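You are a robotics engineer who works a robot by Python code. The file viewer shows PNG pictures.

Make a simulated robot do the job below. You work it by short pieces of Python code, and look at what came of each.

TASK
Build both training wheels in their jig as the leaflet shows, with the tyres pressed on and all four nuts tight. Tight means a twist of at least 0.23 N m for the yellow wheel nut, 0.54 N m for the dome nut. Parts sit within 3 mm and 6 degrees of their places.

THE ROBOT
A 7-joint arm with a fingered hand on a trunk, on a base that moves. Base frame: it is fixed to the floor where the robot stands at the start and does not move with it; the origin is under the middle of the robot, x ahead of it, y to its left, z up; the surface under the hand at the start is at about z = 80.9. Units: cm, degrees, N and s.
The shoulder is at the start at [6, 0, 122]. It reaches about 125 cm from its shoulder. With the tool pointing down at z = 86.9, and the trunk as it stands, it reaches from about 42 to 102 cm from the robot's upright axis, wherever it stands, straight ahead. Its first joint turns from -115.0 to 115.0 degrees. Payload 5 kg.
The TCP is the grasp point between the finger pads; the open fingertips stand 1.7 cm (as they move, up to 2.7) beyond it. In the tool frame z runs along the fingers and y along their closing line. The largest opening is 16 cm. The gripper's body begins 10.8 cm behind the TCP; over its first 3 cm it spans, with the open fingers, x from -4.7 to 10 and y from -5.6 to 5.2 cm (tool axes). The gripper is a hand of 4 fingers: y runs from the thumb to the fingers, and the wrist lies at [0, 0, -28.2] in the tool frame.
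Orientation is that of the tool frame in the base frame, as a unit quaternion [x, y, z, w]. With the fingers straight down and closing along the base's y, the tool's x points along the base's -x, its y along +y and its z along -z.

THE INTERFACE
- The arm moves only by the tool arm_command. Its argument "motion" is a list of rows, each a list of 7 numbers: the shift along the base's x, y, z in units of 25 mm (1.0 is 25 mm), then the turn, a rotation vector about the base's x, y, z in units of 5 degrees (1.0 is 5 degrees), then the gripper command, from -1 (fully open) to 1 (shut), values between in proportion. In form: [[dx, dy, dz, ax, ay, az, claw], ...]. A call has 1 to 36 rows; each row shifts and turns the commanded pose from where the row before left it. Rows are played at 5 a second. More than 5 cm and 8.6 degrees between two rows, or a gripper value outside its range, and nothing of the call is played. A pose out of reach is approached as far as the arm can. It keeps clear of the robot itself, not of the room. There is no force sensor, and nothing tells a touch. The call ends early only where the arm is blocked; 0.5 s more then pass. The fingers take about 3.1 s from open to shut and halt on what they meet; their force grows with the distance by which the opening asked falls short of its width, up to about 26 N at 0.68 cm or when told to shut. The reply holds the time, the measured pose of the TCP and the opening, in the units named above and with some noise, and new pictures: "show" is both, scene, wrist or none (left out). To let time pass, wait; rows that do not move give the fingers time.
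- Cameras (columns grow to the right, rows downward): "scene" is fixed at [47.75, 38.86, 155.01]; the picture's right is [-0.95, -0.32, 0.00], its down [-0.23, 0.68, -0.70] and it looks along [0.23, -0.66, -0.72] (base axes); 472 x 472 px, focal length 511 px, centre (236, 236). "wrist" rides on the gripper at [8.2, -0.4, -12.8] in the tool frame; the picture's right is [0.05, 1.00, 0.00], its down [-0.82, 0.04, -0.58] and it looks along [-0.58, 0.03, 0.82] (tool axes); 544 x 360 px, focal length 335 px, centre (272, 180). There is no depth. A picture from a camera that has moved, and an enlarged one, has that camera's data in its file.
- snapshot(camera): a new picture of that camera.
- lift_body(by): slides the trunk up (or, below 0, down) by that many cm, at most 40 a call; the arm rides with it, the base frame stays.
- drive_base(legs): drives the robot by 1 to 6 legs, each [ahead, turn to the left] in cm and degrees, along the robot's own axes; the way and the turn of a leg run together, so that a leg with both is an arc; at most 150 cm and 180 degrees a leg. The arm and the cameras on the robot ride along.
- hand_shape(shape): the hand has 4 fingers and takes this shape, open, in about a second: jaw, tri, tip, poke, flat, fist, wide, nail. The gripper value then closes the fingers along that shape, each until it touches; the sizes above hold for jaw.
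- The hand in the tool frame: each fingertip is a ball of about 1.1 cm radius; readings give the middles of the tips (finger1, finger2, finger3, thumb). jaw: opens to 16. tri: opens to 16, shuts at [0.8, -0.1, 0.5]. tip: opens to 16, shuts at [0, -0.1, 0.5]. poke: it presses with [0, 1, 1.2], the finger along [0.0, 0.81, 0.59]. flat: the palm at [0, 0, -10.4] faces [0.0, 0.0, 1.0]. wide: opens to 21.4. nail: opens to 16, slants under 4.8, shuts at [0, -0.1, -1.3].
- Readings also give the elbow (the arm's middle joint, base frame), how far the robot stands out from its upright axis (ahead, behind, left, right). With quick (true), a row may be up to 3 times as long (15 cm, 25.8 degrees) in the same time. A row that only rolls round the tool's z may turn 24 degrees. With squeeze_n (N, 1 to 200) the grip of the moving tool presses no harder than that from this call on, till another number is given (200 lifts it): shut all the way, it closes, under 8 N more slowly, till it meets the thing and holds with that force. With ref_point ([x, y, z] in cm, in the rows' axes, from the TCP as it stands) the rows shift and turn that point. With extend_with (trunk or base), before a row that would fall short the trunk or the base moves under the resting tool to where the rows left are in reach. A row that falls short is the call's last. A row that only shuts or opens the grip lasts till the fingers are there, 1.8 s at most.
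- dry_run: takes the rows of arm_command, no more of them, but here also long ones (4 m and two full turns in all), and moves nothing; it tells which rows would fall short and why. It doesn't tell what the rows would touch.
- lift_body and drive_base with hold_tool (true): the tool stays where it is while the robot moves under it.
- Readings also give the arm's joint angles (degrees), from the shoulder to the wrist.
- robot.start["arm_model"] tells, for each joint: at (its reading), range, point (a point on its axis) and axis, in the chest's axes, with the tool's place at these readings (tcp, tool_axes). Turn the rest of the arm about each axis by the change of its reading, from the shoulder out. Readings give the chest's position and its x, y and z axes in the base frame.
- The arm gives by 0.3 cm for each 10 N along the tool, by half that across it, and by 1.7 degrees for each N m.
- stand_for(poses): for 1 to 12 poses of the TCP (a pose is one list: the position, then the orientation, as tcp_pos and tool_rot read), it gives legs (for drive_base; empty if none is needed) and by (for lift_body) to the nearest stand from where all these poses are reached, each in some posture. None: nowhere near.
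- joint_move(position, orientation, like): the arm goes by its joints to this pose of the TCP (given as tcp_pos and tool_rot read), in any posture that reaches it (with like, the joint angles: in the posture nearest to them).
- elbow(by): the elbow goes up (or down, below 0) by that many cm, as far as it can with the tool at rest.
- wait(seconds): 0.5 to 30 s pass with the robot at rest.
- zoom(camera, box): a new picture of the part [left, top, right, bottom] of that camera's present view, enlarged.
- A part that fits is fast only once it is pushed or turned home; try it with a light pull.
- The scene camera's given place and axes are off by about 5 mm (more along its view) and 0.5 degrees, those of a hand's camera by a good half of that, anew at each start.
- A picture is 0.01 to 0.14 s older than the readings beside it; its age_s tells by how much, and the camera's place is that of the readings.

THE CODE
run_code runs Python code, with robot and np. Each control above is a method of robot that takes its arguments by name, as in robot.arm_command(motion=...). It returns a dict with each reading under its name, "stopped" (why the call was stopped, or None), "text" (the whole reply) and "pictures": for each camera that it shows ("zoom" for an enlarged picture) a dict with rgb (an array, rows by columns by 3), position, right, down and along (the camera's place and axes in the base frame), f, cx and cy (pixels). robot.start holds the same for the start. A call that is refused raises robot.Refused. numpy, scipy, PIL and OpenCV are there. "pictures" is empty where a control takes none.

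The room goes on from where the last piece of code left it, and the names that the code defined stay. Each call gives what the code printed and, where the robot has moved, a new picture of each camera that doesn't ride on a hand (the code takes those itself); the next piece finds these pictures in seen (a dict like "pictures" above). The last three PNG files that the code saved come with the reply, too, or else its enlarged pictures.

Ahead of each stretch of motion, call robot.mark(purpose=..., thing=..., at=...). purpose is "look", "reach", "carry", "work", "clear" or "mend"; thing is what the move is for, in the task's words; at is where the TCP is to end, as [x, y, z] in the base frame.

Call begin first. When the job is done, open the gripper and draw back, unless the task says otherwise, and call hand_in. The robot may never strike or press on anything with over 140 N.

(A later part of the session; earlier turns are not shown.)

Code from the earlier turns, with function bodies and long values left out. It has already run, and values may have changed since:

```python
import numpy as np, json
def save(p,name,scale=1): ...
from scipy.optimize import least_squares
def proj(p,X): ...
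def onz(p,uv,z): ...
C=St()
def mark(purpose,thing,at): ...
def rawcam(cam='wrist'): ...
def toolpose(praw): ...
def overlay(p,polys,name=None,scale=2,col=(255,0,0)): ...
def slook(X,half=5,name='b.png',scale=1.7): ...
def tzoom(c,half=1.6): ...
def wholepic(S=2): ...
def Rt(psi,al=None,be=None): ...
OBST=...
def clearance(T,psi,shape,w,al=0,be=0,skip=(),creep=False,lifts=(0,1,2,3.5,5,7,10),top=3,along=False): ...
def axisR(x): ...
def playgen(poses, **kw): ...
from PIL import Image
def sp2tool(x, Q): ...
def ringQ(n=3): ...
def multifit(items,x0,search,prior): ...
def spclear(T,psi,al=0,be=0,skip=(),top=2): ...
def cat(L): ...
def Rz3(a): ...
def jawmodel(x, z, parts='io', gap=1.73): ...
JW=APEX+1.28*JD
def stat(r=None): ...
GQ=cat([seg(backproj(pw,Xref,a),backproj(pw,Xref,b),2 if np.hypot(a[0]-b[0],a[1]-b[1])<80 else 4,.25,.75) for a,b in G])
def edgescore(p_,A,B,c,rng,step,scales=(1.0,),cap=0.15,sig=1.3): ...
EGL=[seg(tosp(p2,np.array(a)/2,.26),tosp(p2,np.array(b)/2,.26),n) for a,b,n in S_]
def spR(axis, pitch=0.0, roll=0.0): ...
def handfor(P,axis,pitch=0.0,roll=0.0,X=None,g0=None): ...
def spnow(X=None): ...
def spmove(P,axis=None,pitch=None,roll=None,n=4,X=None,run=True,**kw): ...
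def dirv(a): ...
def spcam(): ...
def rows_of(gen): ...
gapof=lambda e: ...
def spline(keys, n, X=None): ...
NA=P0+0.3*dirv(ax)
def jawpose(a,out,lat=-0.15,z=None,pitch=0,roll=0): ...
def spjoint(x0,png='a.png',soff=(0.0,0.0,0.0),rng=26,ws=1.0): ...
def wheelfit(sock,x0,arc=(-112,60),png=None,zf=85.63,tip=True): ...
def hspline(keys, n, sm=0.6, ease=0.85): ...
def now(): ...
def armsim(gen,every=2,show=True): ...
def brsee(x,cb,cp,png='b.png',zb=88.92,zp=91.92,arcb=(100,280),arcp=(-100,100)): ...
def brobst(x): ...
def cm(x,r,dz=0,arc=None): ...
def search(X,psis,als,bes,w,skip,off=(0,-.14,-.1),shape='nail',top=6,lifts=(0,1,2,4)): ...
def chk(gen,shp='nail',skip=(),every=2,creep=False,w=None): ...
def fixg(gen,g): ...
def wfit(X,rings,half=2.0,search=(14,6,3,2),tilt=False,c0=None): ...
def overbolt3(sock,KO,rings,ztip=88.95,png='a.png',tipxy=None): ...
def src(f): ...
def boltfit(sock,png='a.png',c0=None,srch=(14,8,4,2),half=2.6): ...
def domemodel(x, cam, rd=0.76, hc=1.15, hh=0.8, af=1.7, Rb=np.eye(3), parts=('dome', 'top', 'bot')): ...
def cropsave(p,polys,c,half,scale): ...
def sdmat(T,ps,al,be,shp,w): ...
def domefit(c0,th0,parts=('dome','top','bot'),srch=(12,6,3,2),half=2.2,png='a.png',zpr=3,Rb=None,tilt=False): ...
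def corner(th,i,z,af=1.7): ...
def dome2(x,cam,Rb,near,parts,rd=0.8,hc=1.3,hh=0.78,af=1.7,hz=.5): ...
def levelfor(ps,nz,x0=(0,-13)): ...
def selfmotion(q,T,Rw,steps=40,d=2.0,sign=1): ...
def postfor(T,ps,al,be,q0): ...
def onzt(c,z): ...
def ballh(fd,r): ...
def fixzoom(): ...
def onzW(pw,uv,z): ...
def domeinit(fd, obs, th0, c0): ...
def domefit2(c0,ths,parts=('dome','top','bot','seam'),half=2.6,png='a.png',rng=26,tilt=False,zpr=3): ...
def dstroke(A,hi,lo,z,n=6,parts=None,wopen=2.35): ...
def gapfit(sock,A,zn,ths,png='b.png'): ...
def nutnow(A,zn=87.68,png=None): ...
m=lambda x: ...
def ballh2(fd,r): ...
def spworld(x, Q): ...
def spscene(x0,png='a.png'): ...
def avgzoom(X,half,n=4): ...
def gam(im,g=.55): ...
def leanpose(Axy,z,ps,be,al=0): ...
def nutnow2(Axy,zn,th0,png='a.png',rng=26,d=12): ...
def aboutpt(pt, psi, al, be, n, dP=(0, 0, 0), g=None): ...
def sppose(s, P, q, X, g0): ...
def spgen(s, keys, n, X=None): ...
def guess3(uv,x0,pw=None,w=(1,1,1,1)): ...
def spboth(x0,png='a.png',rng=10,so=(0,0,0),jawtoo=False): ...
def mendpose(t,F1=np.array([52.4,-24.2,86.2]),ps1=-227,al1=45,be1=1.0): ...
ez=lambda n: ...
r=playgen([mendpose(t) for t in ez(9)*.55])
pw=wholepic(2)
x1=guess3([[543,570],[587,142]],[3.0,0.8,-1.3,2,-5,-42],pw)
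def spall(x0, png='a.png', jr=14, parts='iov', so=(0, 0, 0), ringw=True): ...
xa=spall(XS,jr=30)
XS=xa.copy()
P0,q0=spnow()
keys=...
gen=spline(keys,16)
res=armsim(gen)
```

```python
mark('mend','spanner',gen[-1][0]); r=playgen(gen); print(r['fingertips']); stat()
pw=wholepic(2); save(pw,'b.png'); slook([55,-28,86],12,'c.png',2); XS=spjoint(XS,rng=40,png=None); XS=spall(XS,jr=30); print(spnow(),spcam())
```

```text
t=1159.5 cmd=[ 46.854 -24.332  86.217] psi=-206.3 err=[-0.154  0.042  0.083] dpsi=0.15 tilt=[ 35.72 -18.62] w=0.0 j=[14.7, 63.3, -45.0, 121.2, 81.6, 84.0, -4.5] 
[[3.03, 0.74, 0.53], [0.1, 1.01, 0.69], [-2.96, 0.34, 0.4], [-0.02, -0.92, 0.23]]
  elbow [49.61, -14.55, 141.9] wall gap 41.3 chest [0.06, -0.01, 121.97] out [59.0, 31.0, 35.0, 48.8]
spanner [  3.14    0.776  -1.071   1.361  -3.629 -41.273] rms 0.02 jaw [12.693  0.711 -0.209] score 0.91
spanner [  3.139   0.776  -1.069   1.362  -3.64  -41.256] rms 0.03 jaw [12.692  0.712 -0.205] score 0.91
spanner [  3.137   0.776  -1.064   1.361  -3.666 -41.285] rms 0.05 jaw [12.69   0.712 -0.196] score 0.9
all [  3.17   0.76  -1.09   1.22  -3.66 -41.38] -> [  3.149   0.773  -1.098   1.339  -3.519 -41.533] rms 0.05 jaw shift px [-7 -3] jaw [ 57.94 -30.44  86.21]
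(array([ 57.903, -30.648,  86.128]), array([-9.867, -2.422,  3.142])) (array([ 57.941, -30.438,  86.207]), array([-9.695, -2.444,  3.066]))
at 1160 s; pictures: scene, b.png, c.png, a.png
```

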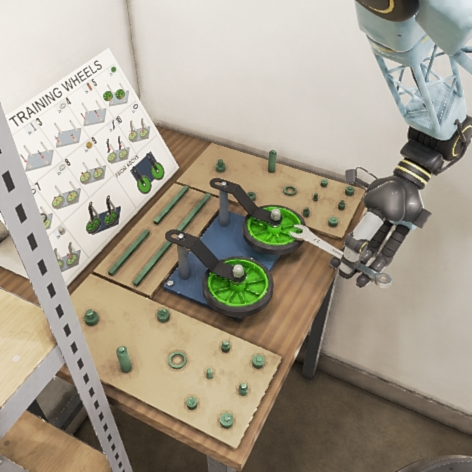

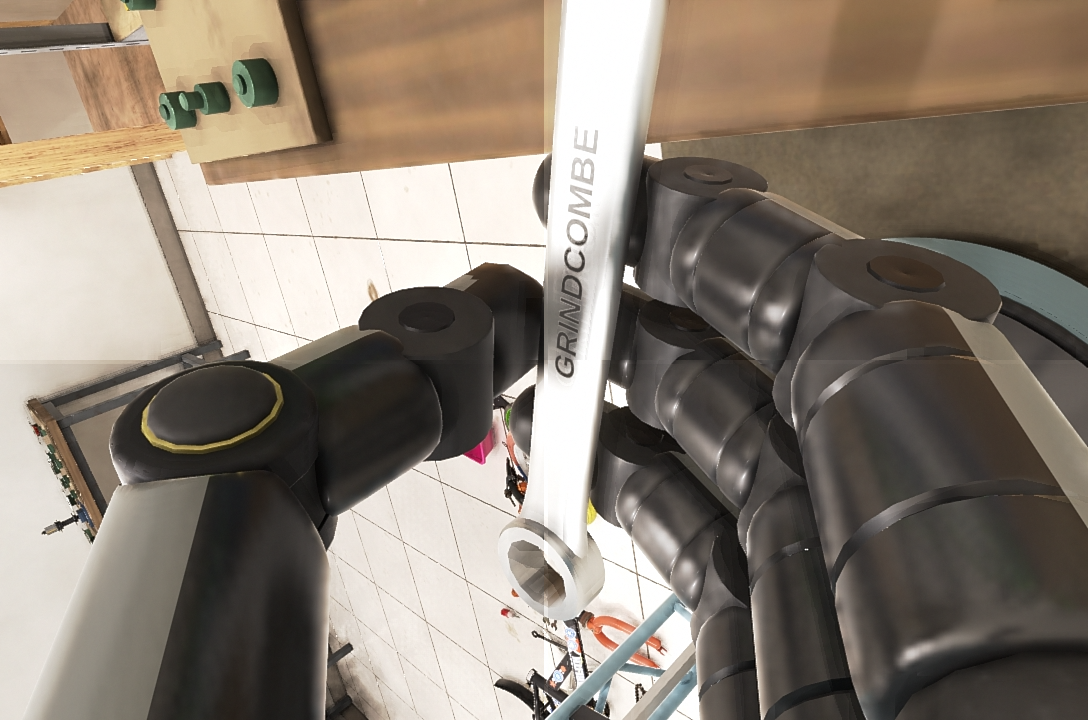

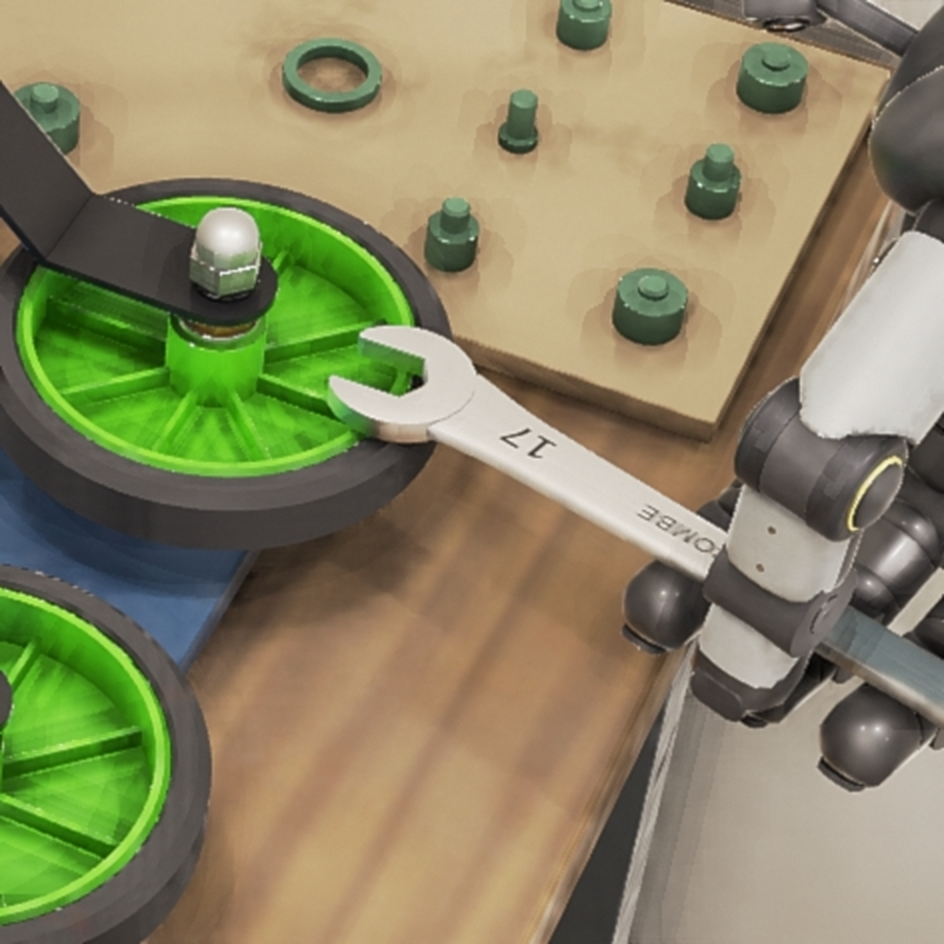

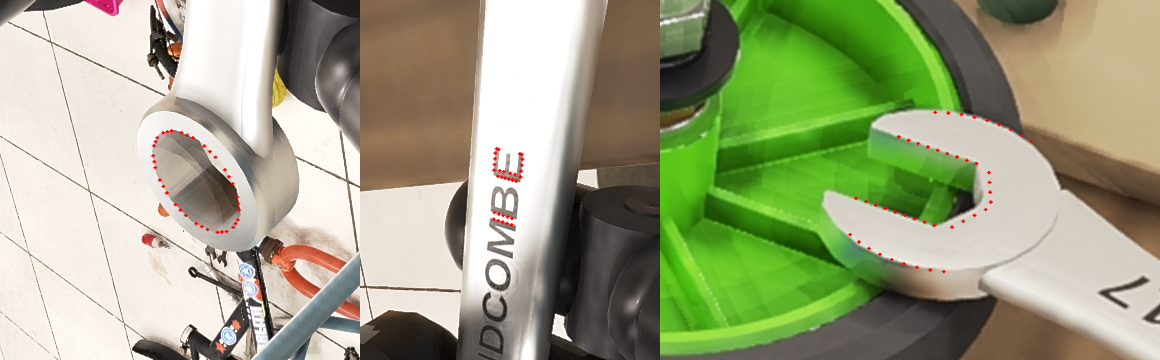

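```python
p0=C.p.copy(); a=(C.psi,C.al,C.be,C.g); d1=dirv(-12.0)*2.7+[0,0,-.12]; d2=dirv(-24)*1.0+[0,0,-.03]
gen=fixg(hspline([now(),(p0+d1,*a),(p0+d1+d2,*a)],11),C.g); T=gen[-1][0]; print(clearance(T+dirv(-24)*1.3,C.psi,'jaw',-0.8,C.al,C.be,lifts=(0,),top=3))
mark('mend','spanner',T+dirv(-24)*1.1); r=playgen(gen); print(r['fingertips'])
pw=wholepic(2); save(pw,'b.png'); slook([60,-30,86],8,'c.png',2); XS=spjoint(XS-[.8,0,0,0,0,0],rng=50,png=None); XS=spall(XS,jr=20); print(spnow(),spcam())
```

```text
[(1.94, 'wheelR', 'outer'), (2.77, 'wall', 'wrist'), (6.19, 'pgR3', 'outer')]
t=1162.2 cmd=[ 50.409 -25.3    86.067] psi=-206.3 err=[-0.059  0.03   0.073] dpsi=0.03 tilt=[ 35.73 -18.56] w=0.0 j=[14.5, 63.4, -43.9, 116.9, 81.9, 83.6, 0.2] 
[[3.03, 0.74, 0.53], [0.1, 1.01, 0.69], [-2.96, 0.34, 0.4], [-0.02, -0.92, 0.23]]
spanner [  2.146   1.023  -1.415   0.29   -5.426 -40.536] rms 0.01 jaw [11.666  0.777 -0.257] score 0.92
spanner [  2.147   1.023  -1.415   0.293  -5.424 -40.52 ] rms 0.02 jaw [11.666  0.777 -0.259] score 0.92
spanner [  2.147   1.023  -1.417   0.288  -5.414 -40.524] rms 0.02 jaw [11.667  0.776 -0.261] score 0.92
all [  2.15   1.02  -1.4    0.21  -5.59 -40.63] -> [  2.142   1.024  -1.405   0.292  -5.47  -40.474] rms 0.02 jaw shift px [-5  0] jaw [ 60.48 -30.93  86.07]
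(array([ 60.507, -31.185,  85.901]), array([-7.751, -3.074,  4.22 ])) (array([ 60.48 , -30.929,  86.071]), array([-7.498, -3.243,  4.301]))
at 1162 s; pictures: scene, b.png, c.png, a.png
```

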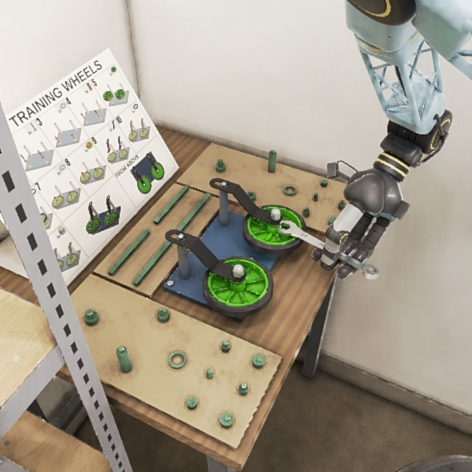

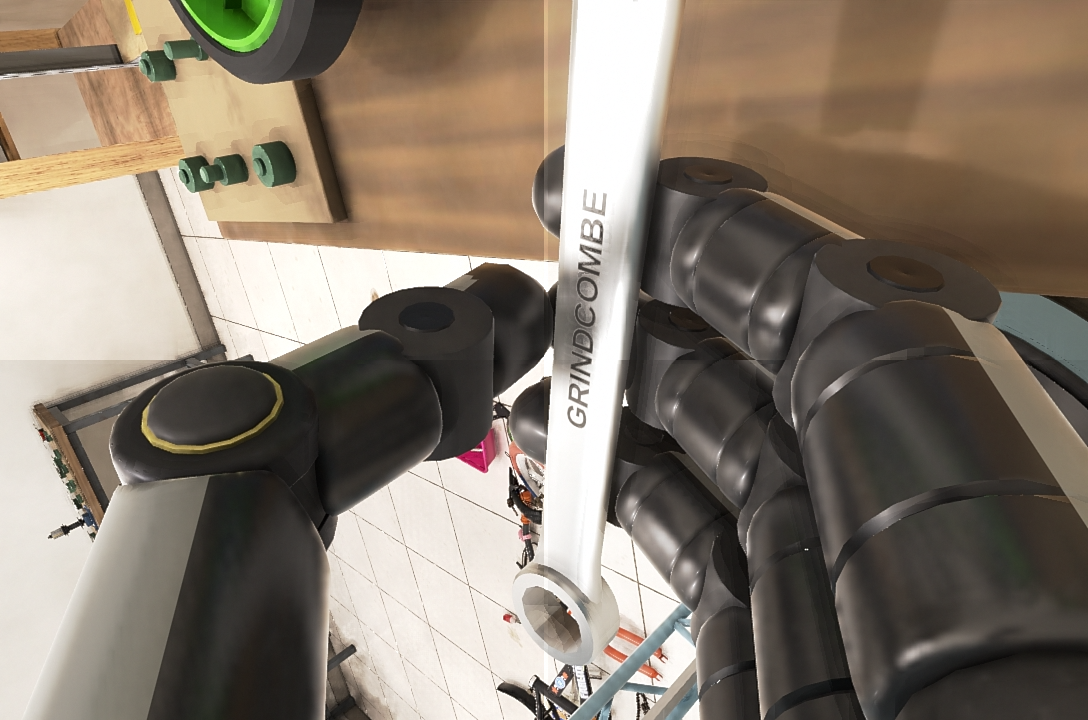

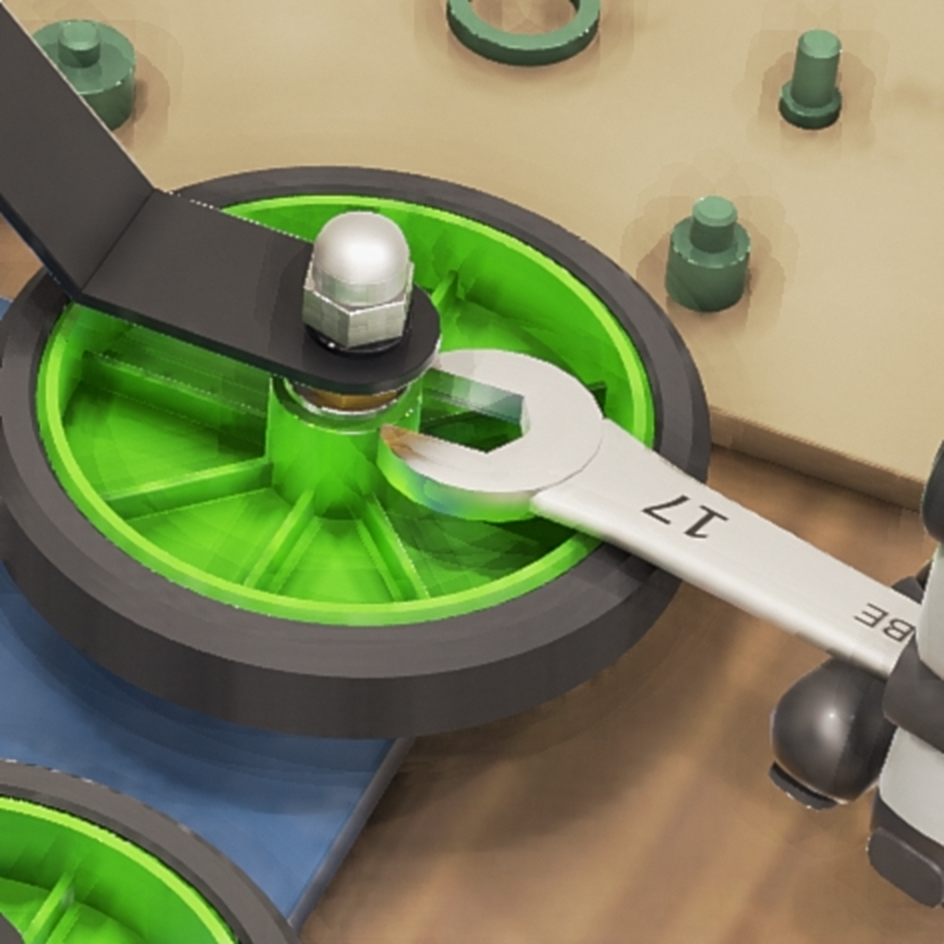

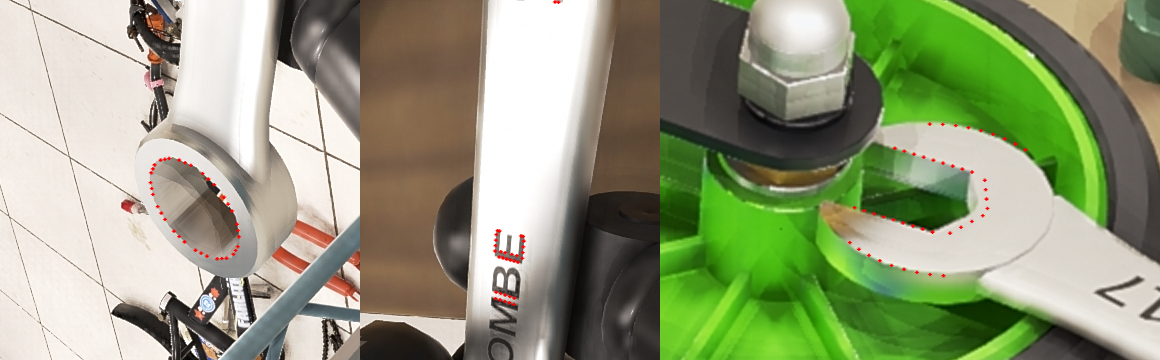

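```python
p0=C.p.copy(); d2=dirv(-29)*1.1
r=playgen([(p0+d2*t,C.psi,C.al,C.be,C.g) for t in ez(5)]); print(r['fingertips'])
XS=spjoint(XS-[1.05,0.1,-.1,0,0,0],rng=40,png=None); XS=spall(XS,jr=20); print(spnow(),spcam()); save(wholepic(2),'b.png')
xw=wheelfit('sockR',[62.7,-31.35,85.63,0,0],arc=(20,140),tip=False,png='c.png')
```

```text
t=1163.4 cmd=[ 51.371 -25.833  86.067] psi=-206.3 err=[-0.231  0.033  0.043] dpsi=0.03 tilt=[ 35.73 -18.56] w=0.0 j=[14.2, 64.0, -44.1, 115.5, 82.2, 84.1, 1.3] 
[[3.03, 0.74, 0.53], [0.1, 1.01, 0.69], [-2.96, 0.34, 0.4], [-0.02, -0.92, 0.23]]
spanner [  1.183   1.112  -1.648  -0.471  -6.429 -40.936] rms 0.11 jaw [10.677  0.741 -0.322] score 1.0
spanner [  1.183   1.112  -1.648  -0.47   -6.433 -40.934] rms 0.13 jaw [10.676  0.741 -0.321] score 1.0
spanner [  1.183   1.112  -1.647  -0.47   -6.435 -40.911] rms 0.13 jaw [10.676  0.741 -0.32 ] score 1.0
all [  1.16   1.11  -1.61  -0.46  -6.61 -40.95] -> [  1.176   1.096  -1.62   -0.57   -6.591 -40.853] rms 0.04 jaw shift px [-1  2] jaw [ 60.65 -31.01  86.09]
(array([ 60.592, -31.244,  85.951]), array([-6.351, -3.268,  3.829])) (array([ 60.646, -31.007,  86.088]), array([-6.099, -3.328,  3.899]))
  wheel [ 62.76 -31.2   85.63   0.69  -0.12] rms 0.01 head [ 62.76 -31.17  83.03] spokes -6.7
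at 1163 s; pictures: scene, a.png, b.png, c.png
```

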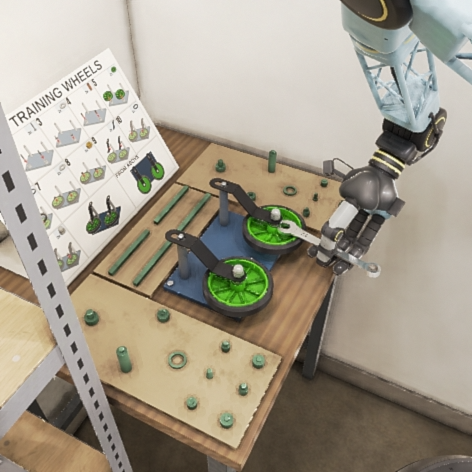

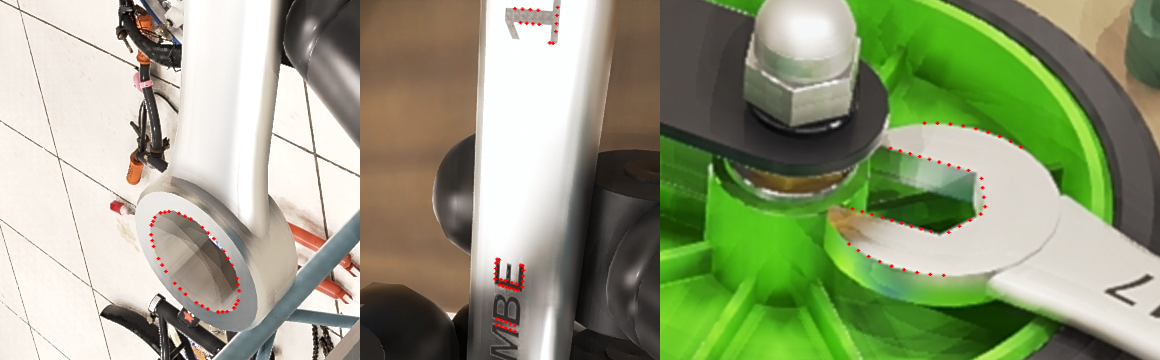

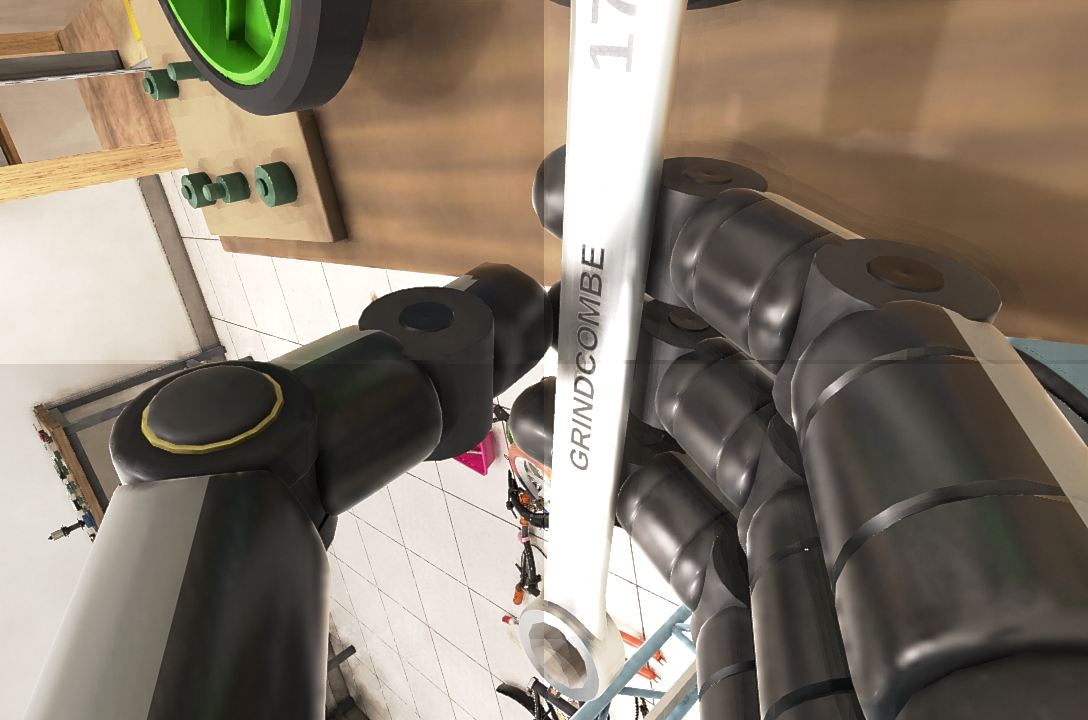

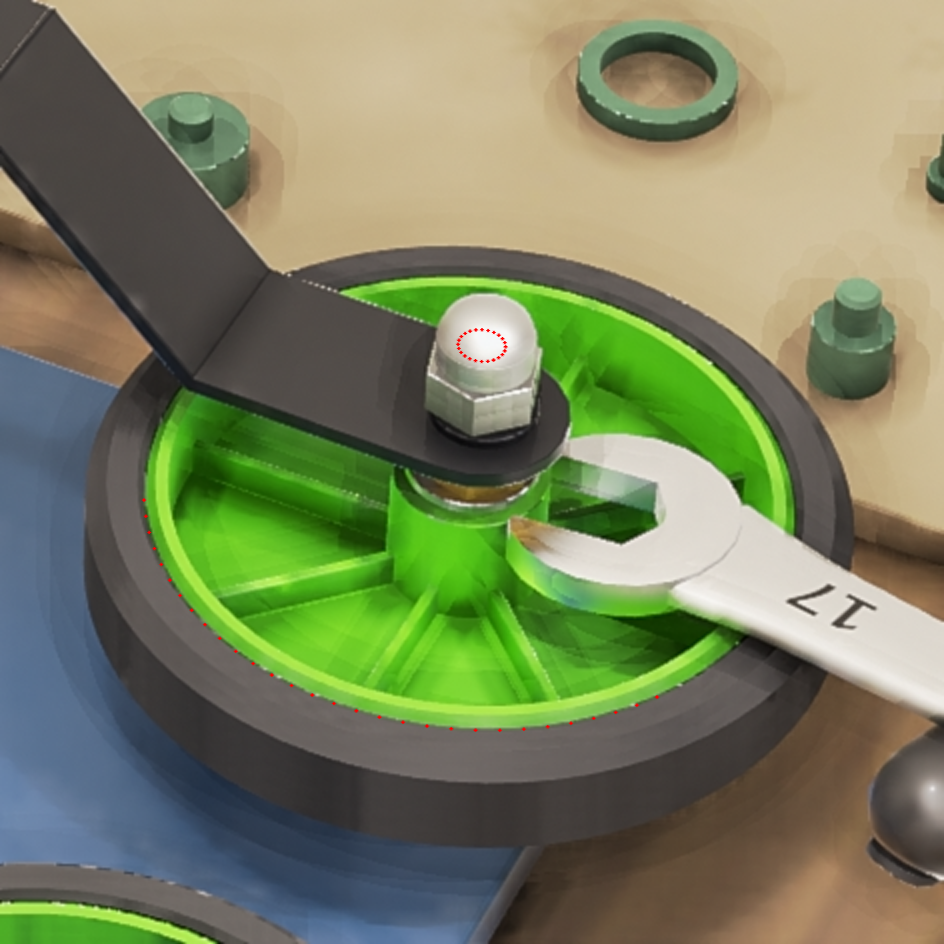

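```python
def domescene(c0,th0,png='b.png',parts=('dome','top','bot'),d=12,lean=(0,0),s=None,quiet=False):
    c0=np.array(c0,float); s=s or avgzoom(c0+[0,0,.8],2,4); cam=s['position']; az=np.degrees(np.arctan2(*(cam-c0)[1::-1])); Rb=axisR(np.array(lean,float)); best=None
    for th in th0+np.arange(-d,d+1,3):
        near=[i for i in range(6) if np.cos(np.radians(th+60*i-az))>0.3]
        A,B=dome2(np.r_[c0,th],cam,Rb,near,parts); sc,dd,_=edgescore(s,A,B,proj(s,c0)[0],10,1,sig=1.0,cap=.6)
        if best is None or sc>best[0]: best=(sc,dd,th,near)
    sc,dd,th,near=best; c1=np.ravel(onz(s,proj(s,c0)[0]+dd,c0[2]))
    def m(x):
        A,B=dome2(np.r_[x[:2],c0[2],x[2]],cam,Rb,near,parts); L=[(A,B)]
        for k in range(6):
            an=np.radians(x[2]+30+60*k)
            if np.cos(an-np.radians(az))>0.3 or True:
                if np.cos(np.radians(th+30+60*k-az))>0.25:
                    Q=np.array([[.98*np.cos(an),.98*np.sin(an),z_] for z_ in np.linspace(.15,.62,7)]); L.append((Q@Rb.T+np.r_[x[:2],c0[2]],(Q+[0,0,.01])@Rb.T+np.r_[x[:2],c0[2]]))
        return cat(L)
    x0=np.r_[c1[:2],th]; x,rms=multifit([(s,m)],x0,(3,2,1.5),lambda x:(x-x0)*[.5,.5,.02])
    if not quiet: print('  dome',x.round(2),'flats',round(x[2]%60,1),'rms',round(rms,2))
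    if png:
        c=(proj(s,np.r_[x[:2],c0[2]+.8])[0]*4).astype(int); Image.fromarray(overlay(s,[m(x)[0]],None,4)[c[1]-280:c[1]+280,c[0]-280:c[0]+280]).save(png)
    return x
for k in range(2): dR_=domescene([62.72,-31.40,87.78],5,'b.png')
for k in range(2): dL_=domescene([64.98,-15.5,87.78],38,'c.png')
```

```text
dome [ 62.72 -31.39   6.77] flats 6.8 rms 0.25
  dome [ 62.72 -31.39   6.64] flats 6.6 rms 0.24
  dome [ 64.95 -15.48  38.27] flats 38.3 rms 0.22
  dome [ 64.95 -15.48  38.37] flats 38.4 rms 0.22
at 1163 s; pictures: b.png, c.png
```

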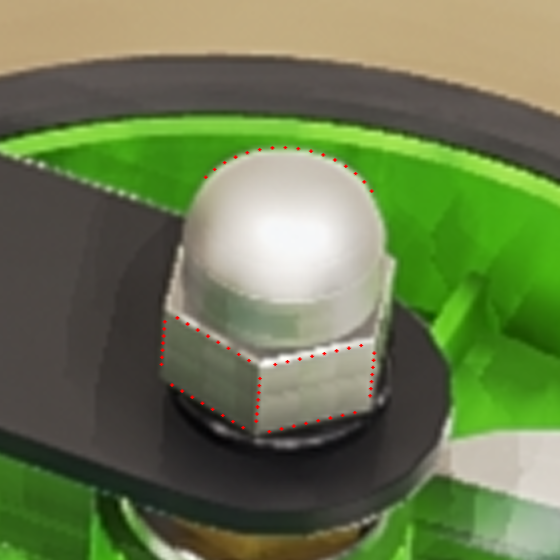

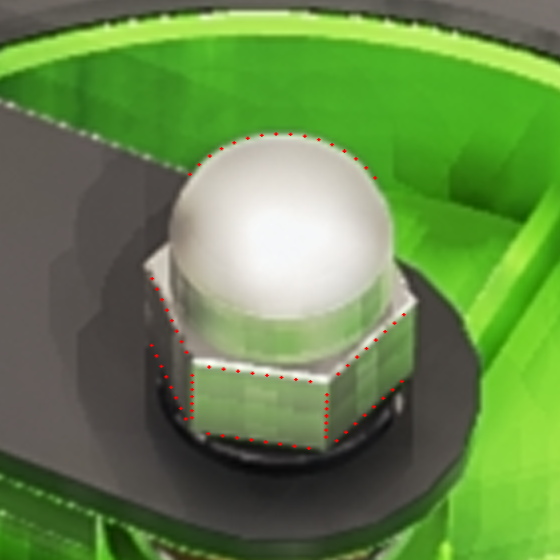

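```python
NA[:]=[62.62,-31.55,88.15]; aR=-23.3; P0,q0=spnow()
keys=[(P0,q0),jawpose(-7,2.5,0,86.25,-2.5,3),jawpose(-9,3.05,0,86.6,-2,2.5),jawpose(-17,3.1,0,87.8,-2,1),jawpose(aR,2.6,0,88.25,-2,0)]
gen=spline(keys,13); res=armsim(gen)
for (T,ps,al,be,g),(q,e) in list(zip(gen,res))[1::2]: P=T+Rt(ps,al,be)@sp2tool(XS,JW)[0]; print(T.round(1),round(ps),round(al),round(be),gapof(e),clearance(T,ps,'jaw',-0.8,al,be,lifts=(0,),top=2),round(np.linalg.norm((P-NA)[:2]),2),round(P[2],2))
mark('carry','spanner',gen[-1][0]); r=playgen(gen); print(r['fingertips']); stat()
XS=spjoint(XS,rng=40,png=None); XS=spall(XS,jr=20); print(spnow(),spcam()); slook([61,-30.5,88],4,'c.png',2)
```

```text
max step 0.6 cm 2.2 deg | min gap 41.8 min elbow z 141 end j [  8.  58. -44. 127.  96.  76.   7.] min|j6| 76
[ 51.2 -25.7  86.2] -207 44 2 41.9 [(2.37, 'wheelR', 'outer'), (3.06, 'wall', 'wrist')] 2.31 86.12
[ 50.8 -25.4  86.4] -208 44 2 42.3 [(2.82, 'wheelR', 'outer'), (3.92, 'wall', 'wrist')] 2.81 86.49
[ 51.  -24.6  86.9] -211 43 3 43.3 [(3.05, 'wheelR', 'outer'), (5.61, 'wall', 'wrist')] 3.06 87.06
[ 51.5 -23.8  87.5] -216 42 3 44.6 [(3.12, 'wheelR', 'outer'), (7.58, 'bkR', 'outer')] 3.05 87.68
[ 52.3 -23.1  87.8] -219 41 3 45.7 [(2.99, 'wheelR', 'outer'), (6.74, 'wheelL', 'thumb')] 2.83 88.03
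[ 52.8 -22.8  88. ] -222 41 3 46.5 [(2.87, 'wheelR', 'outer'), (6.14, 'wheelL', 'thumb')] 2.64 88.21
t=1166.5 cmd=[ 52.951 -22.692  88.021] psi=-222.3 err=[-0.201  0.042  0.089] dpsi=0.21 tilt=[ 26.2  -27.22] w=0.0 j=[8.5, 57.7, -44.0, 127.2, 96.0, 76.3, 6.5] 
[[3.03, 0.74, 0.53], [0.1, 1.01, 0.69], [-2.96, 0.34, 0.4], [-0.02, -0.92, 0.23]]
  elbow [49.27, -9.49, 146.31] wall gap 46.3 chest [0.13, -0.1, 122.23] out [57.9, 31.0, 35.0, 42.6]
spanner [  1.162   1.089  -1.628   0.085  -4.999 -40.942] rms 0.21 jaw [10.689  0.81  -0.539] score 1.07
spanner [  1.163   1.088  -1.631   0.082  -4.978 -40.948] rms 0.21 jaw [10.69   0.809 -0.546] score 1.07
spanner [  1.162   1.089  -1.628   0.082  -4.995 -40.936] rms 0.22 jaw [10.689  0.809 -0.541] score 1.07
all [  1.17   1.09  -1.65   0.11  -4.86 -40.91] -> [  1.17    1.083  -1.65    0.053  -4.854 -40.782] rms 0.24 jaw shift px [ 2 -1] jaw [ 60.31 -30.48  88.59]
(array([ 60.057, -30.742,  88.429]), array([-24.85 ,  -1.092,   0.099])) (array([ 60.313, -30.481,  88.594]), array([-24.582,  -1.065,   0.492]))
at 1166 s; pictures: scene, a.png, c.png
```

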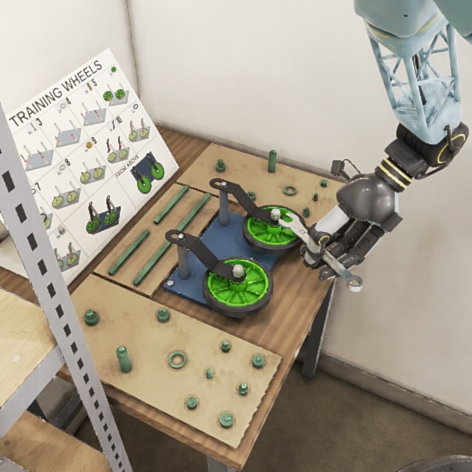

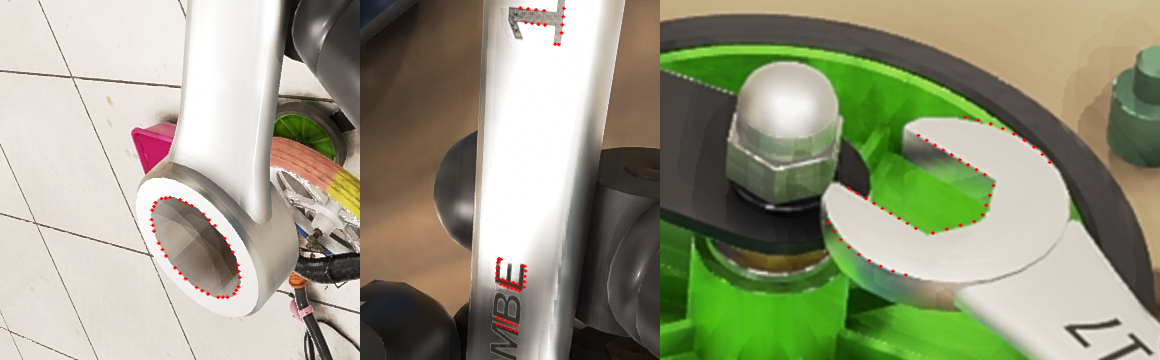

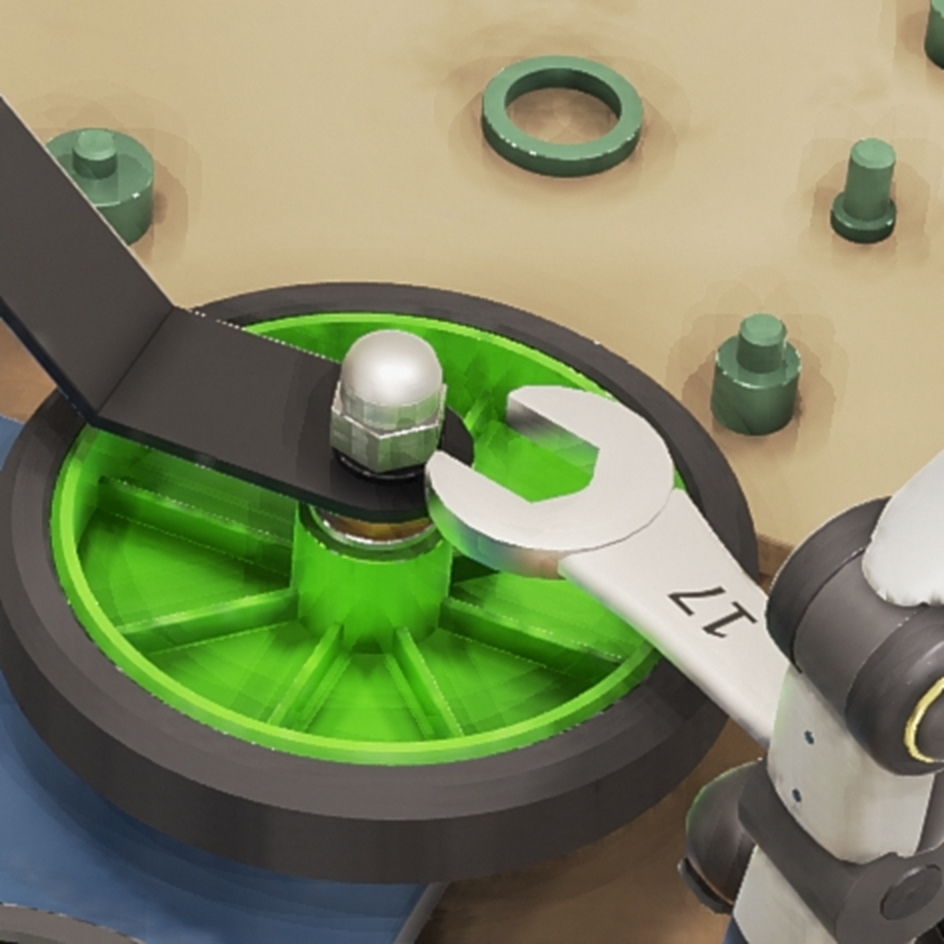

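```python
def jawd(dn,png='b.png',parts='iov',rng=14,npic=3):
    # jaw in the scene picture (height, pitch, roll from the hand camera) against the dome nut dn=(x,y,flats)
    Ps=[spcam() for k in range(npic)]; P=np.mean([p[0] for p in Ps],0); q=np.mean([p[1] for p in Ps],0)
    s=avgzoom(np.r_[(dn[:2]+P[:2])/2,88.4],2,3); A0,B0=jawmodel([0,0,15.3],0.33,parts); f=lambda A:np.c_[A[:,0],-A[:,1],-A[:,2]]
    def m(x): Rw=spR(x[2],q[1],q[2]); o=np.r_[x[:2],P[2]]; return f(A0)@Rw.T+o,f(B0)@Rw.T+o
    x0=np.r_[P[:2],q[0]]; A,B=m(x0); _,d,_=edgescore(s,A,B,proj(s,P)[0],rng,1,sig=1.0,cap=0.5); x0[:2]=np.ravel(onz(s,proj(s,P)[0]+d,P[2]))[:2]
    xj,r1=multifit([(s,m)],x0,(4,2.5,2),lambda x:(x-x0)*[.5,.5,.3]); dd=Rz3(xj[2])[:2,:2].T@(dn[:2]-xj[:2]); da=(dn[2]-90-xj[2]+30)%60-30
    print('  cam jaw',P.round(2),q.round(1),'scene jaw',xj.round(2),round(r1,2),'| nut (along, left)',dd.round(2),'angle',round(da,1))
    if png:
        im=overlay(s,[m(xj)[0]],None,4); c=(proj(s,np.r_[(dn[:2]+xj[:2])/2,88.4])[0]*4).astype(int); Image.fromarray(im[max(0,c[1]-400):c[1]+400,max(0,c[0]-450):c[0]+450]).save(png)
    return dd,da,P,q
dd,da,Pc,qc=jawd(dR_,png=None)
P0,q0=spnow(); ax=q0[0]+(aR-qc[0]); P=P0+(dd[0]-1.8)*dirv(q0[0])+dd[1]*dirv(q0[0]+90)+[0,0,88.27-Pc[2]]
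r=spmove(P,ax,q0[1]-0.7,q0[2]-0.5,n=5); XS=spjoint(XS,rng=20,png=None); dd,da,Pc,qc=jawd(dR_)
```

```text
cam jaw [ 60.31 -30.48  88.59] [-24.6  -1.1   0.5] scene jaw [ 60.28 -30.47 -23.47] 0.23 | nut (along, left) [2.6  0.12] angle 0.1
t=1167.9 cmd=[ 53.545 -23.08   87.813] psi=-221.3 err=[-0.045  0.05   0.137] dpsi=-0.17 tilt=[ 26.54 -25.91] w=0.0 j=[7.8, 58.2, -44.7, 125.5, 94.7, 76.3, 8.3] 
spanner [  1.144   1.09   -1.614  -0.07   -4.97  -41.16 ] rms 0.2 jaw [10.671  0.786 -0.53 ] score 1.07
spanner [  1.143   1.09   -1.611  -0.067  -4.979 -41.148] rms 0.2 jaw [10.669  0.787 -0.525] score 1.07
spanner [  1.144   1.09   -1.612  -0.068  -4.975 -41.136] rms 0.21 jaw [10.67   0.787 -0.527] score 1.07
  cam jaw [ 60.77 -30.76  88.19] [-23.5  -1.9  -0.8] scene jaw [ 61.11 -30.71 -22.83] 0.24 | nut (along, left) [ 1.75 -0.  ] angle -0.5
at 1168 s; pictures: scene, b.png
```

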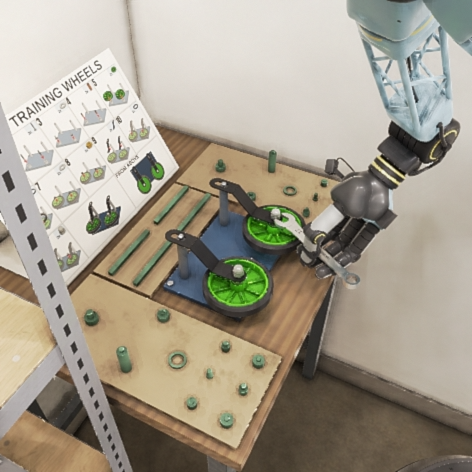

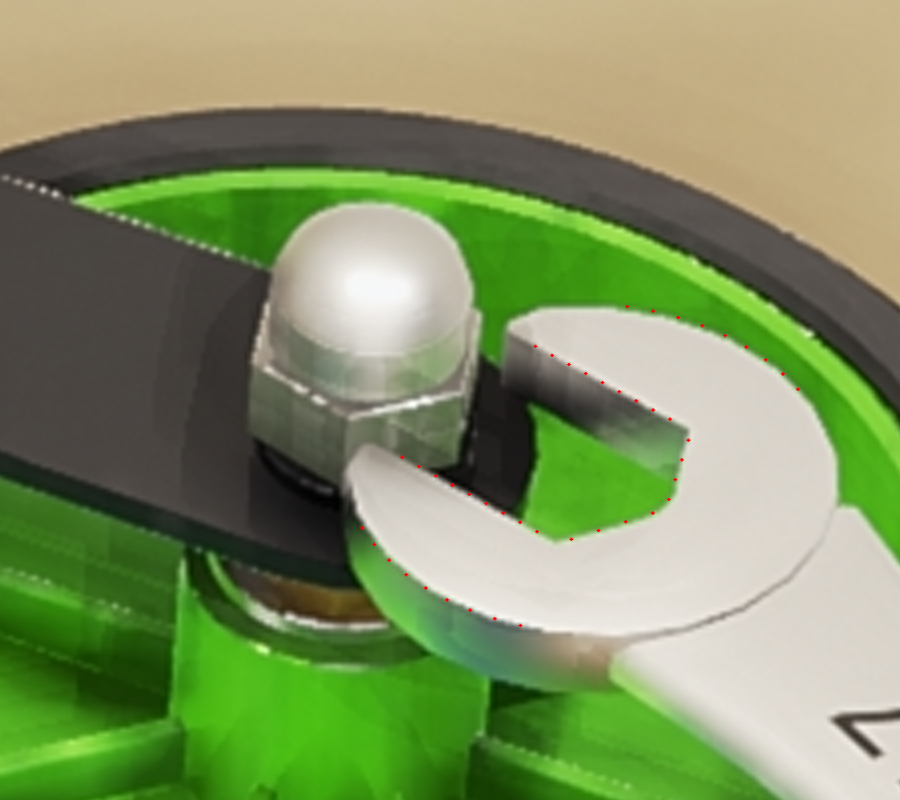

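```python
print(spcam()); P0,q0=spnow(); d=dirv(-23.2); p0=C.p.copy()
mark('work','dome nut',p0+d*1.75)
r=playgen([(p0+d*o+[0,0,.05*min(1,o/.3)],C.psi,C.al,C.be,C.g) for o in (.08,.22,.4,.65,1.0,1.35,1.62,1.75)]); print(r['fingertips'])
XS=spjoint(XS,rng=30,png=None); dd,da,Pc,qc=jawd(dR_)
```

```text
(array([ 60.771, -30.759,  88.193]), array([-23.504,  -1.927,  -0.765]))
t=1169.7 cmd=[ 55.153 -23.77   87.863] psi=-221.3 err=[-0.003 -0.02   0.197] dpsi=-0.17 tilt=[ 26.54 -25.91] w=0.0 j=[7.9, 58.3, -44.4, 123.3, 94.3, 75.9, 10.5] 
[[3.0, 0.69, 0.5], [0.1, 1.01, 0.69], [-2.96, 0.34, 0.4], [-0.02, -0.92, 0.23]]
spanner [  0.625   1.045  -1.615  -0.099  -4.557 -41.438] rms 0.12 jaw [10.158  0.738 -0.598] score 1.09
spanner [  0.632   1.044  -1.627  -0.107  -4.512 -41.503] rms 0.1 jaw [10.166  0.736 -0.617] score 1.09
spanner [  0.621   1.046  -1.609  -0.098  -4.588 -41.469] rms 0.13 jaw [10.154  0.739 -0.586] score 1.09
  cam jaw [ 62.08 -31.09  88.35] [-23.7  -1.5  -1.1] scene jaw [ 62.25 -30.97 -23.36] 0.23 | nut (along, left) [ 0.59 -0.21] angle 0.0
at 1170 s; pictures: scene, b.png
```

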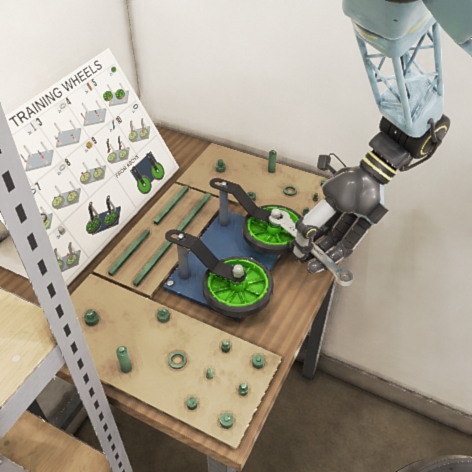

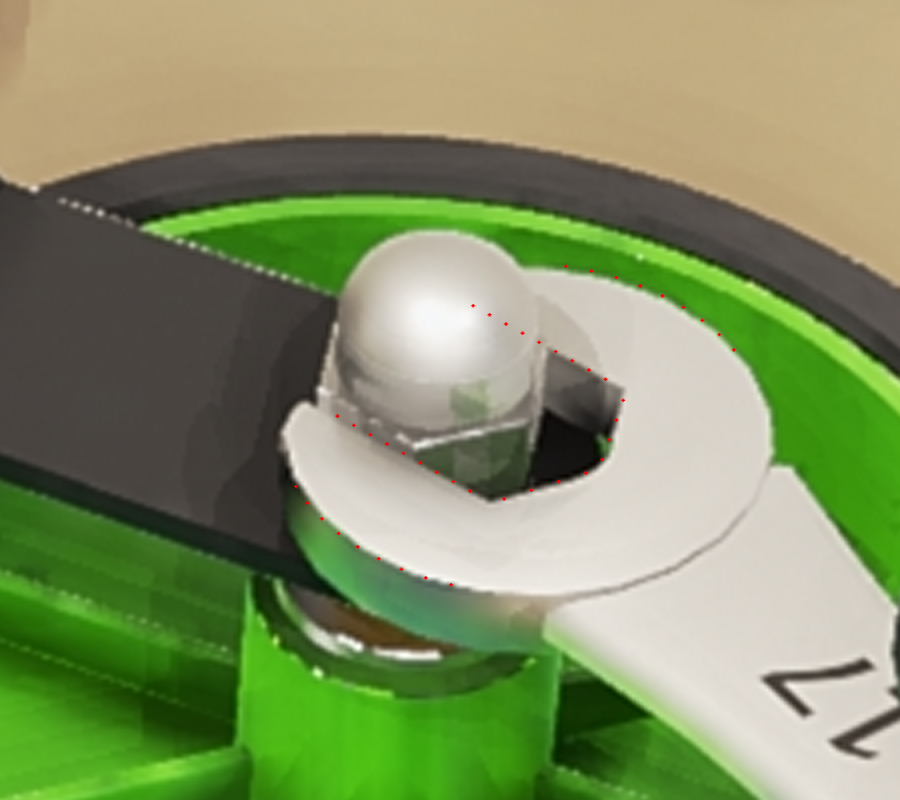

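```python
P0,q0=spnow(); print(P0,q0,P0+0.59*dirv(q0[0]))
XV2=np.array([0.62,0.23,-1.44,0,-4,0.])
for al_,pit in ((0,-2),(0,-4),(-10,-4)):
    X=XV2.copy(); X[5]=-al_
    for a_ in (-25,-40,-55,-65,-72):
        T,ps,al,be=handfor(np.r_[62.62,-31.35,88.2]-0.15*dirv(a_),a_,pit,0,X=X,g0=[a_-195,0,0]); print(al_,pit,a_,T.round(2),round(ps),round(al),round(be,1),clearance(T,ps,'jaw',-0.8,al,be,lifts=(0,),top=3),spclear(T,ps,al,be,skip=('dR','bkR'),top=1))
```

```text
[ 62.066 -31.266  88.184] [-23.645  -1.468  -1.072] [ 62.607 -31.502  88.184]
0 -2 -25 [ 54.64 -24.84  87.07] -220 0 2.0 [(0.22, 'wheelR', 'outer'), (4.38, 'wheelL', 'thumb'), (4.56, 'bkR', 'outer')] [(-0.05, 'wheelR', 'sp12')]
0 -2 -40 [ 56.6  -23.    87.07] -235 0 2.0 [(0.2, 'wheelR', 'outer'), (2.28, 'wheelL', 'thumb'), (4.34, 'bkR', 'outer')] [(-0.18, 'wheelR', 'sp12')]
0 -2 -55 [ 58.96 -21.73  87.07] -250 0 2.0 [(0.18, 'wheelR', 'outer'), (0.54, 'wheelL', 'thumb'), (2.84, 'dL', 'thumb')] [(-0.09, 'wheelR', 'sp12')]
0 -2 -65 [ 60.69 -21.24  87.07] -260 0 2.0 [(-0.51, 'wheelL', 'outer'), (0.17, 'wheelR', 'outer'), (2.66, 'dL', 'thumb')] [(0.05, 'wheelR', 'sp12')]
0 -2 -72 [ 61.94 -21.08  87.07] -267 0 2.0 [(-0.51, 'wheelL', 'outer'), (0.17, 'wheelR', 'outer'), (1.81, 'bkL', 'outer')] [(-0.01, 'wheelR', 'sp12')]
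0 -4 -25 [ 54.62 -24.82  87.43] -220 0 0.0 [(0.42, 'wheelR', 'outer'), (4.57, 'wheelL', 'thumb'), (4.58, 'bkR', 'outer')] [(-0.05, 'wheelR', 'sp12')]
0 -4 -40 [ 56.58 -22.97  87.43] -235 0 -0.0 [(0.4, 'wheelR', 'outer'), (2.54, 'wheelL', 'thumb'), (4.36, 'bkR', 'outer')] [(-0.18, 'wheelR', 'sp12')]
0 -4 -55 [ 58.95 -21.69  87.43] -250 0 0.0 [(0.39, 'wheelR', 'outer'), (0.76, 'wheelL', 'thumb'), (3.08, 'dL', 'thumb')] [(-0.09, 'wheelR', 'sp12')]
0 -4 -65 [ 60.69 -21.2   87.43] -260 0 -0.0 [(-0.05, 'wheelL', 'outer'), (0.38, 'wheelR', 'outer'), (2.84, 'dL', 'thumb')] [(0.05, 'wheelR', 'sp12')]
0 -4 -72 [ 61.94 -21.04  87.43] -267 0 0.0 [(-0.05, 'wheelL', 'outer'), (0.37, 'wheelR', 'outer'), (1.65, 'bkL', 'outer')] [(-0.02, 'wheelR', 'sp12')]
-10 -4 -25 [ 54.45 -25.02  87.41] -220 -10 -0.1 [(0.52, 'wheelR', 'outer'), (4.11, 'wheelL', 'thumb'), (4.66, 'bkR', 'outer')] [(-0.05, 'wheelR', 'sp12')]
-10 -4 -40 [ 56.36 -23.12  87.41] -235 -10 -0.1 [(0.51, 'wheelR', 'outer'), (2.2, 'wheelL', 'thumb'), (3.68, 'dL', 'thumb')] [(-0.18, 'wheelR', 'sp12')]
-10 -4 -55 [ 58.71 -21.78  87.41] -250 -10 -0.1 [(0.49, 'wheelR', 'outer'), (0.77, 'wheelL', 'thumb'), (2.36, 'dL', 'thumb')] [(-0.1, 'wheelR', 'sp12')]
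-10 -4 -65 [ 60.43 -21.25  87.41] -260 -10 -0.1 [(-0.08, 'wheelL', 'thumb'), (0.48, 'wheelR', 'outer'), (2.55, 'dL', 'thumb')] [(0.04, 'wheelR', 'sp12')]
-10 -4 -72 [ 61.68 -21.06  87.41] -267 -10 -0.1 [(-0.19, 'wheelL', 'thumb'), (0.48, 'wheelR', 'outer'), (1.98, 'bkL', 'outer')] [(-0.01, 'wheelR', 'sp12')]
at 1170 s; pictures: none, as the robot has not moved
```

```python
def tilt2(X1,ax1,out,z,pitch,n=12,lat=0.0,pre=0.0):
    P0,q0=spnow(); X0=XS.copy(); P1=np.r_[NA[:2],z]-out*dirv(ax1)+lat*dirv(ax1+90); gen=[]; g0=None; wt=np.r_[.4,.75,np.ones(n-4),.7,.35]
    for k,t in enumerate(np.cumsum(wt)/wt.sum()):
        X=X0+(X1-X0)*np.array([t,t**1.6,t**1.6,t**1.6,t**1.6,t]); P=P0+(P1-P0)*min(1,(k+1)/3.5)
        T,ps,al,be=handfor(P,q0[0]+(ax1-q0[0])*t,q0[1]+(pitch-q0[1])*t,q0[2]*(1-t),X=X,g0=g0); g0=[ps,al,be]; gen.append((T,ps,al,be,C.g))
    return gen
NA[:]=[62.6,-31.42,88.2]; gen=tilt2(XV2,-24.5,0.05,88.2,-4,n=13); res=armsim(gen)
for (T,ps,al,be,g),(q,e) in list(zip(gen,res))[::2]: print(T.round(2),round(ps),round(al),round(be,1),gapof(e),clearance(T,ps,'jaw',-0.8,al,be,lifts=(0,),top=2))
```

```text
max step 0.2 cm 3.6 deg | min gap 47.5 min elbow z 144 end j [-19.  62. -60. 121.  77.  51.  41.] min|j6| 51
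[ 55.28 -23.82  87.83] -221 39 2.1 47.5 [(0.63, 'wheelR', 'outer'), (4.47, 'bkR', 'outer')]
[ 55.49 -23.97  87.69] -221 33 1.9 50.7 [(0.36, 'wheelR', 'outer'), (4.23, 'bkR', 'outer')]
[ 55.42 -24.14  87.54] -221 25 1.6 54.3 [(0.22, 'wheelR', 'outer'), (4.2, 'bkR', 'outer')]
[ 55.23 -24.34  87.43] -221 18 1.3 57.9 [(0.17, 'wheelR', 'outer'), (4.25, 'bkR', 'outer')]
[ 55.01 -24.58  87.37] -220 11 0.8 61.5 [(0.18, 'wheelR', 'outer'), (4.32, 'bkR', 'outer')]
[ 54.77 -24.85  87.39] -220 4 0.3 65.1 [(0.26, 'wheelR', 'outer'), (4.42, 'bkR', 'outer')]
[ 54.63 -25.    87.43] -220 0 0.0 67.0 [(0.34, 'wheelR', 'outer'), (4.48, 'bkR', 'outer')]
at 1170 s; pictures: none, as the robot has not moved
```

```python
gen=tilt2(XV2,-24.5,0.08,88.24,-5.3,n=13); print(min(clearance(T,ps,'jaw',-0.8,al,be,lifts=(0,),top=1)[0][0] for T,ps,al,be,g in gen))
mark('work','dome nut',gen[-1][0]); r=playgen(gen); stat(); print(r['fingertips'])
save(wholepic(2),'c.png'); XS=spjoint(XV2+[0,.2,-.1,-1,-1,-3],rng=40); print(spnow(),spcam()); slook([60,-29,88],8,'b.png',2)
```

```text
0.3
t=1172.6 cmd=[ 54.593 -24.981  87.7  ] psi=-219.8 err=[-0.033  0.111  0.13 ] dpsi=-0.19 tilt=[0.9  1.14] w=0.0 j=[-19.0, 61.6, -59.8, 120.0, 74.5, 52.5, 42.8] 
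  elbow [49.69, 11.23, 143.77] wall gap 66.9 chest [0.07, -0.07, 121.88] out [63.9, 31.0, 35.0, 35.0]
[[3.0, 0.69, 0.5], [0.1, 1.01, 0.69], [-2.96, 0.34, 0.4], [-0.02, -0.92, 0.23]]
spanner [ 0.495  0.458 -1.52  -1.179 -4.79  -4.603] rms 0.06 jaw [10.034 -0.125 -0.688] score 1.09
spanner [ 0.495  0.458 -1.52  -1.182 -4.793 -4.676] rms 0.06 jaw [10.034 -0.125 -0.687] score 1.09
spanner [ 0.496  0.458 -1.522 -1.18  -4.781 -4.68 ] rms 0.06 jaw [10.035 -0.125 -0.692] score 1.09
(array([ 62.392, -31.316,  88.16 ]), array([-23.319,  -6.09 ,  -4.576])) (array([ 62.365, -31.2  ,  88.214]), array([-23.42 ,  -6.316,  -4.748]))
at 1173 s; pictures: scene, c.png, a.png, b.png
```

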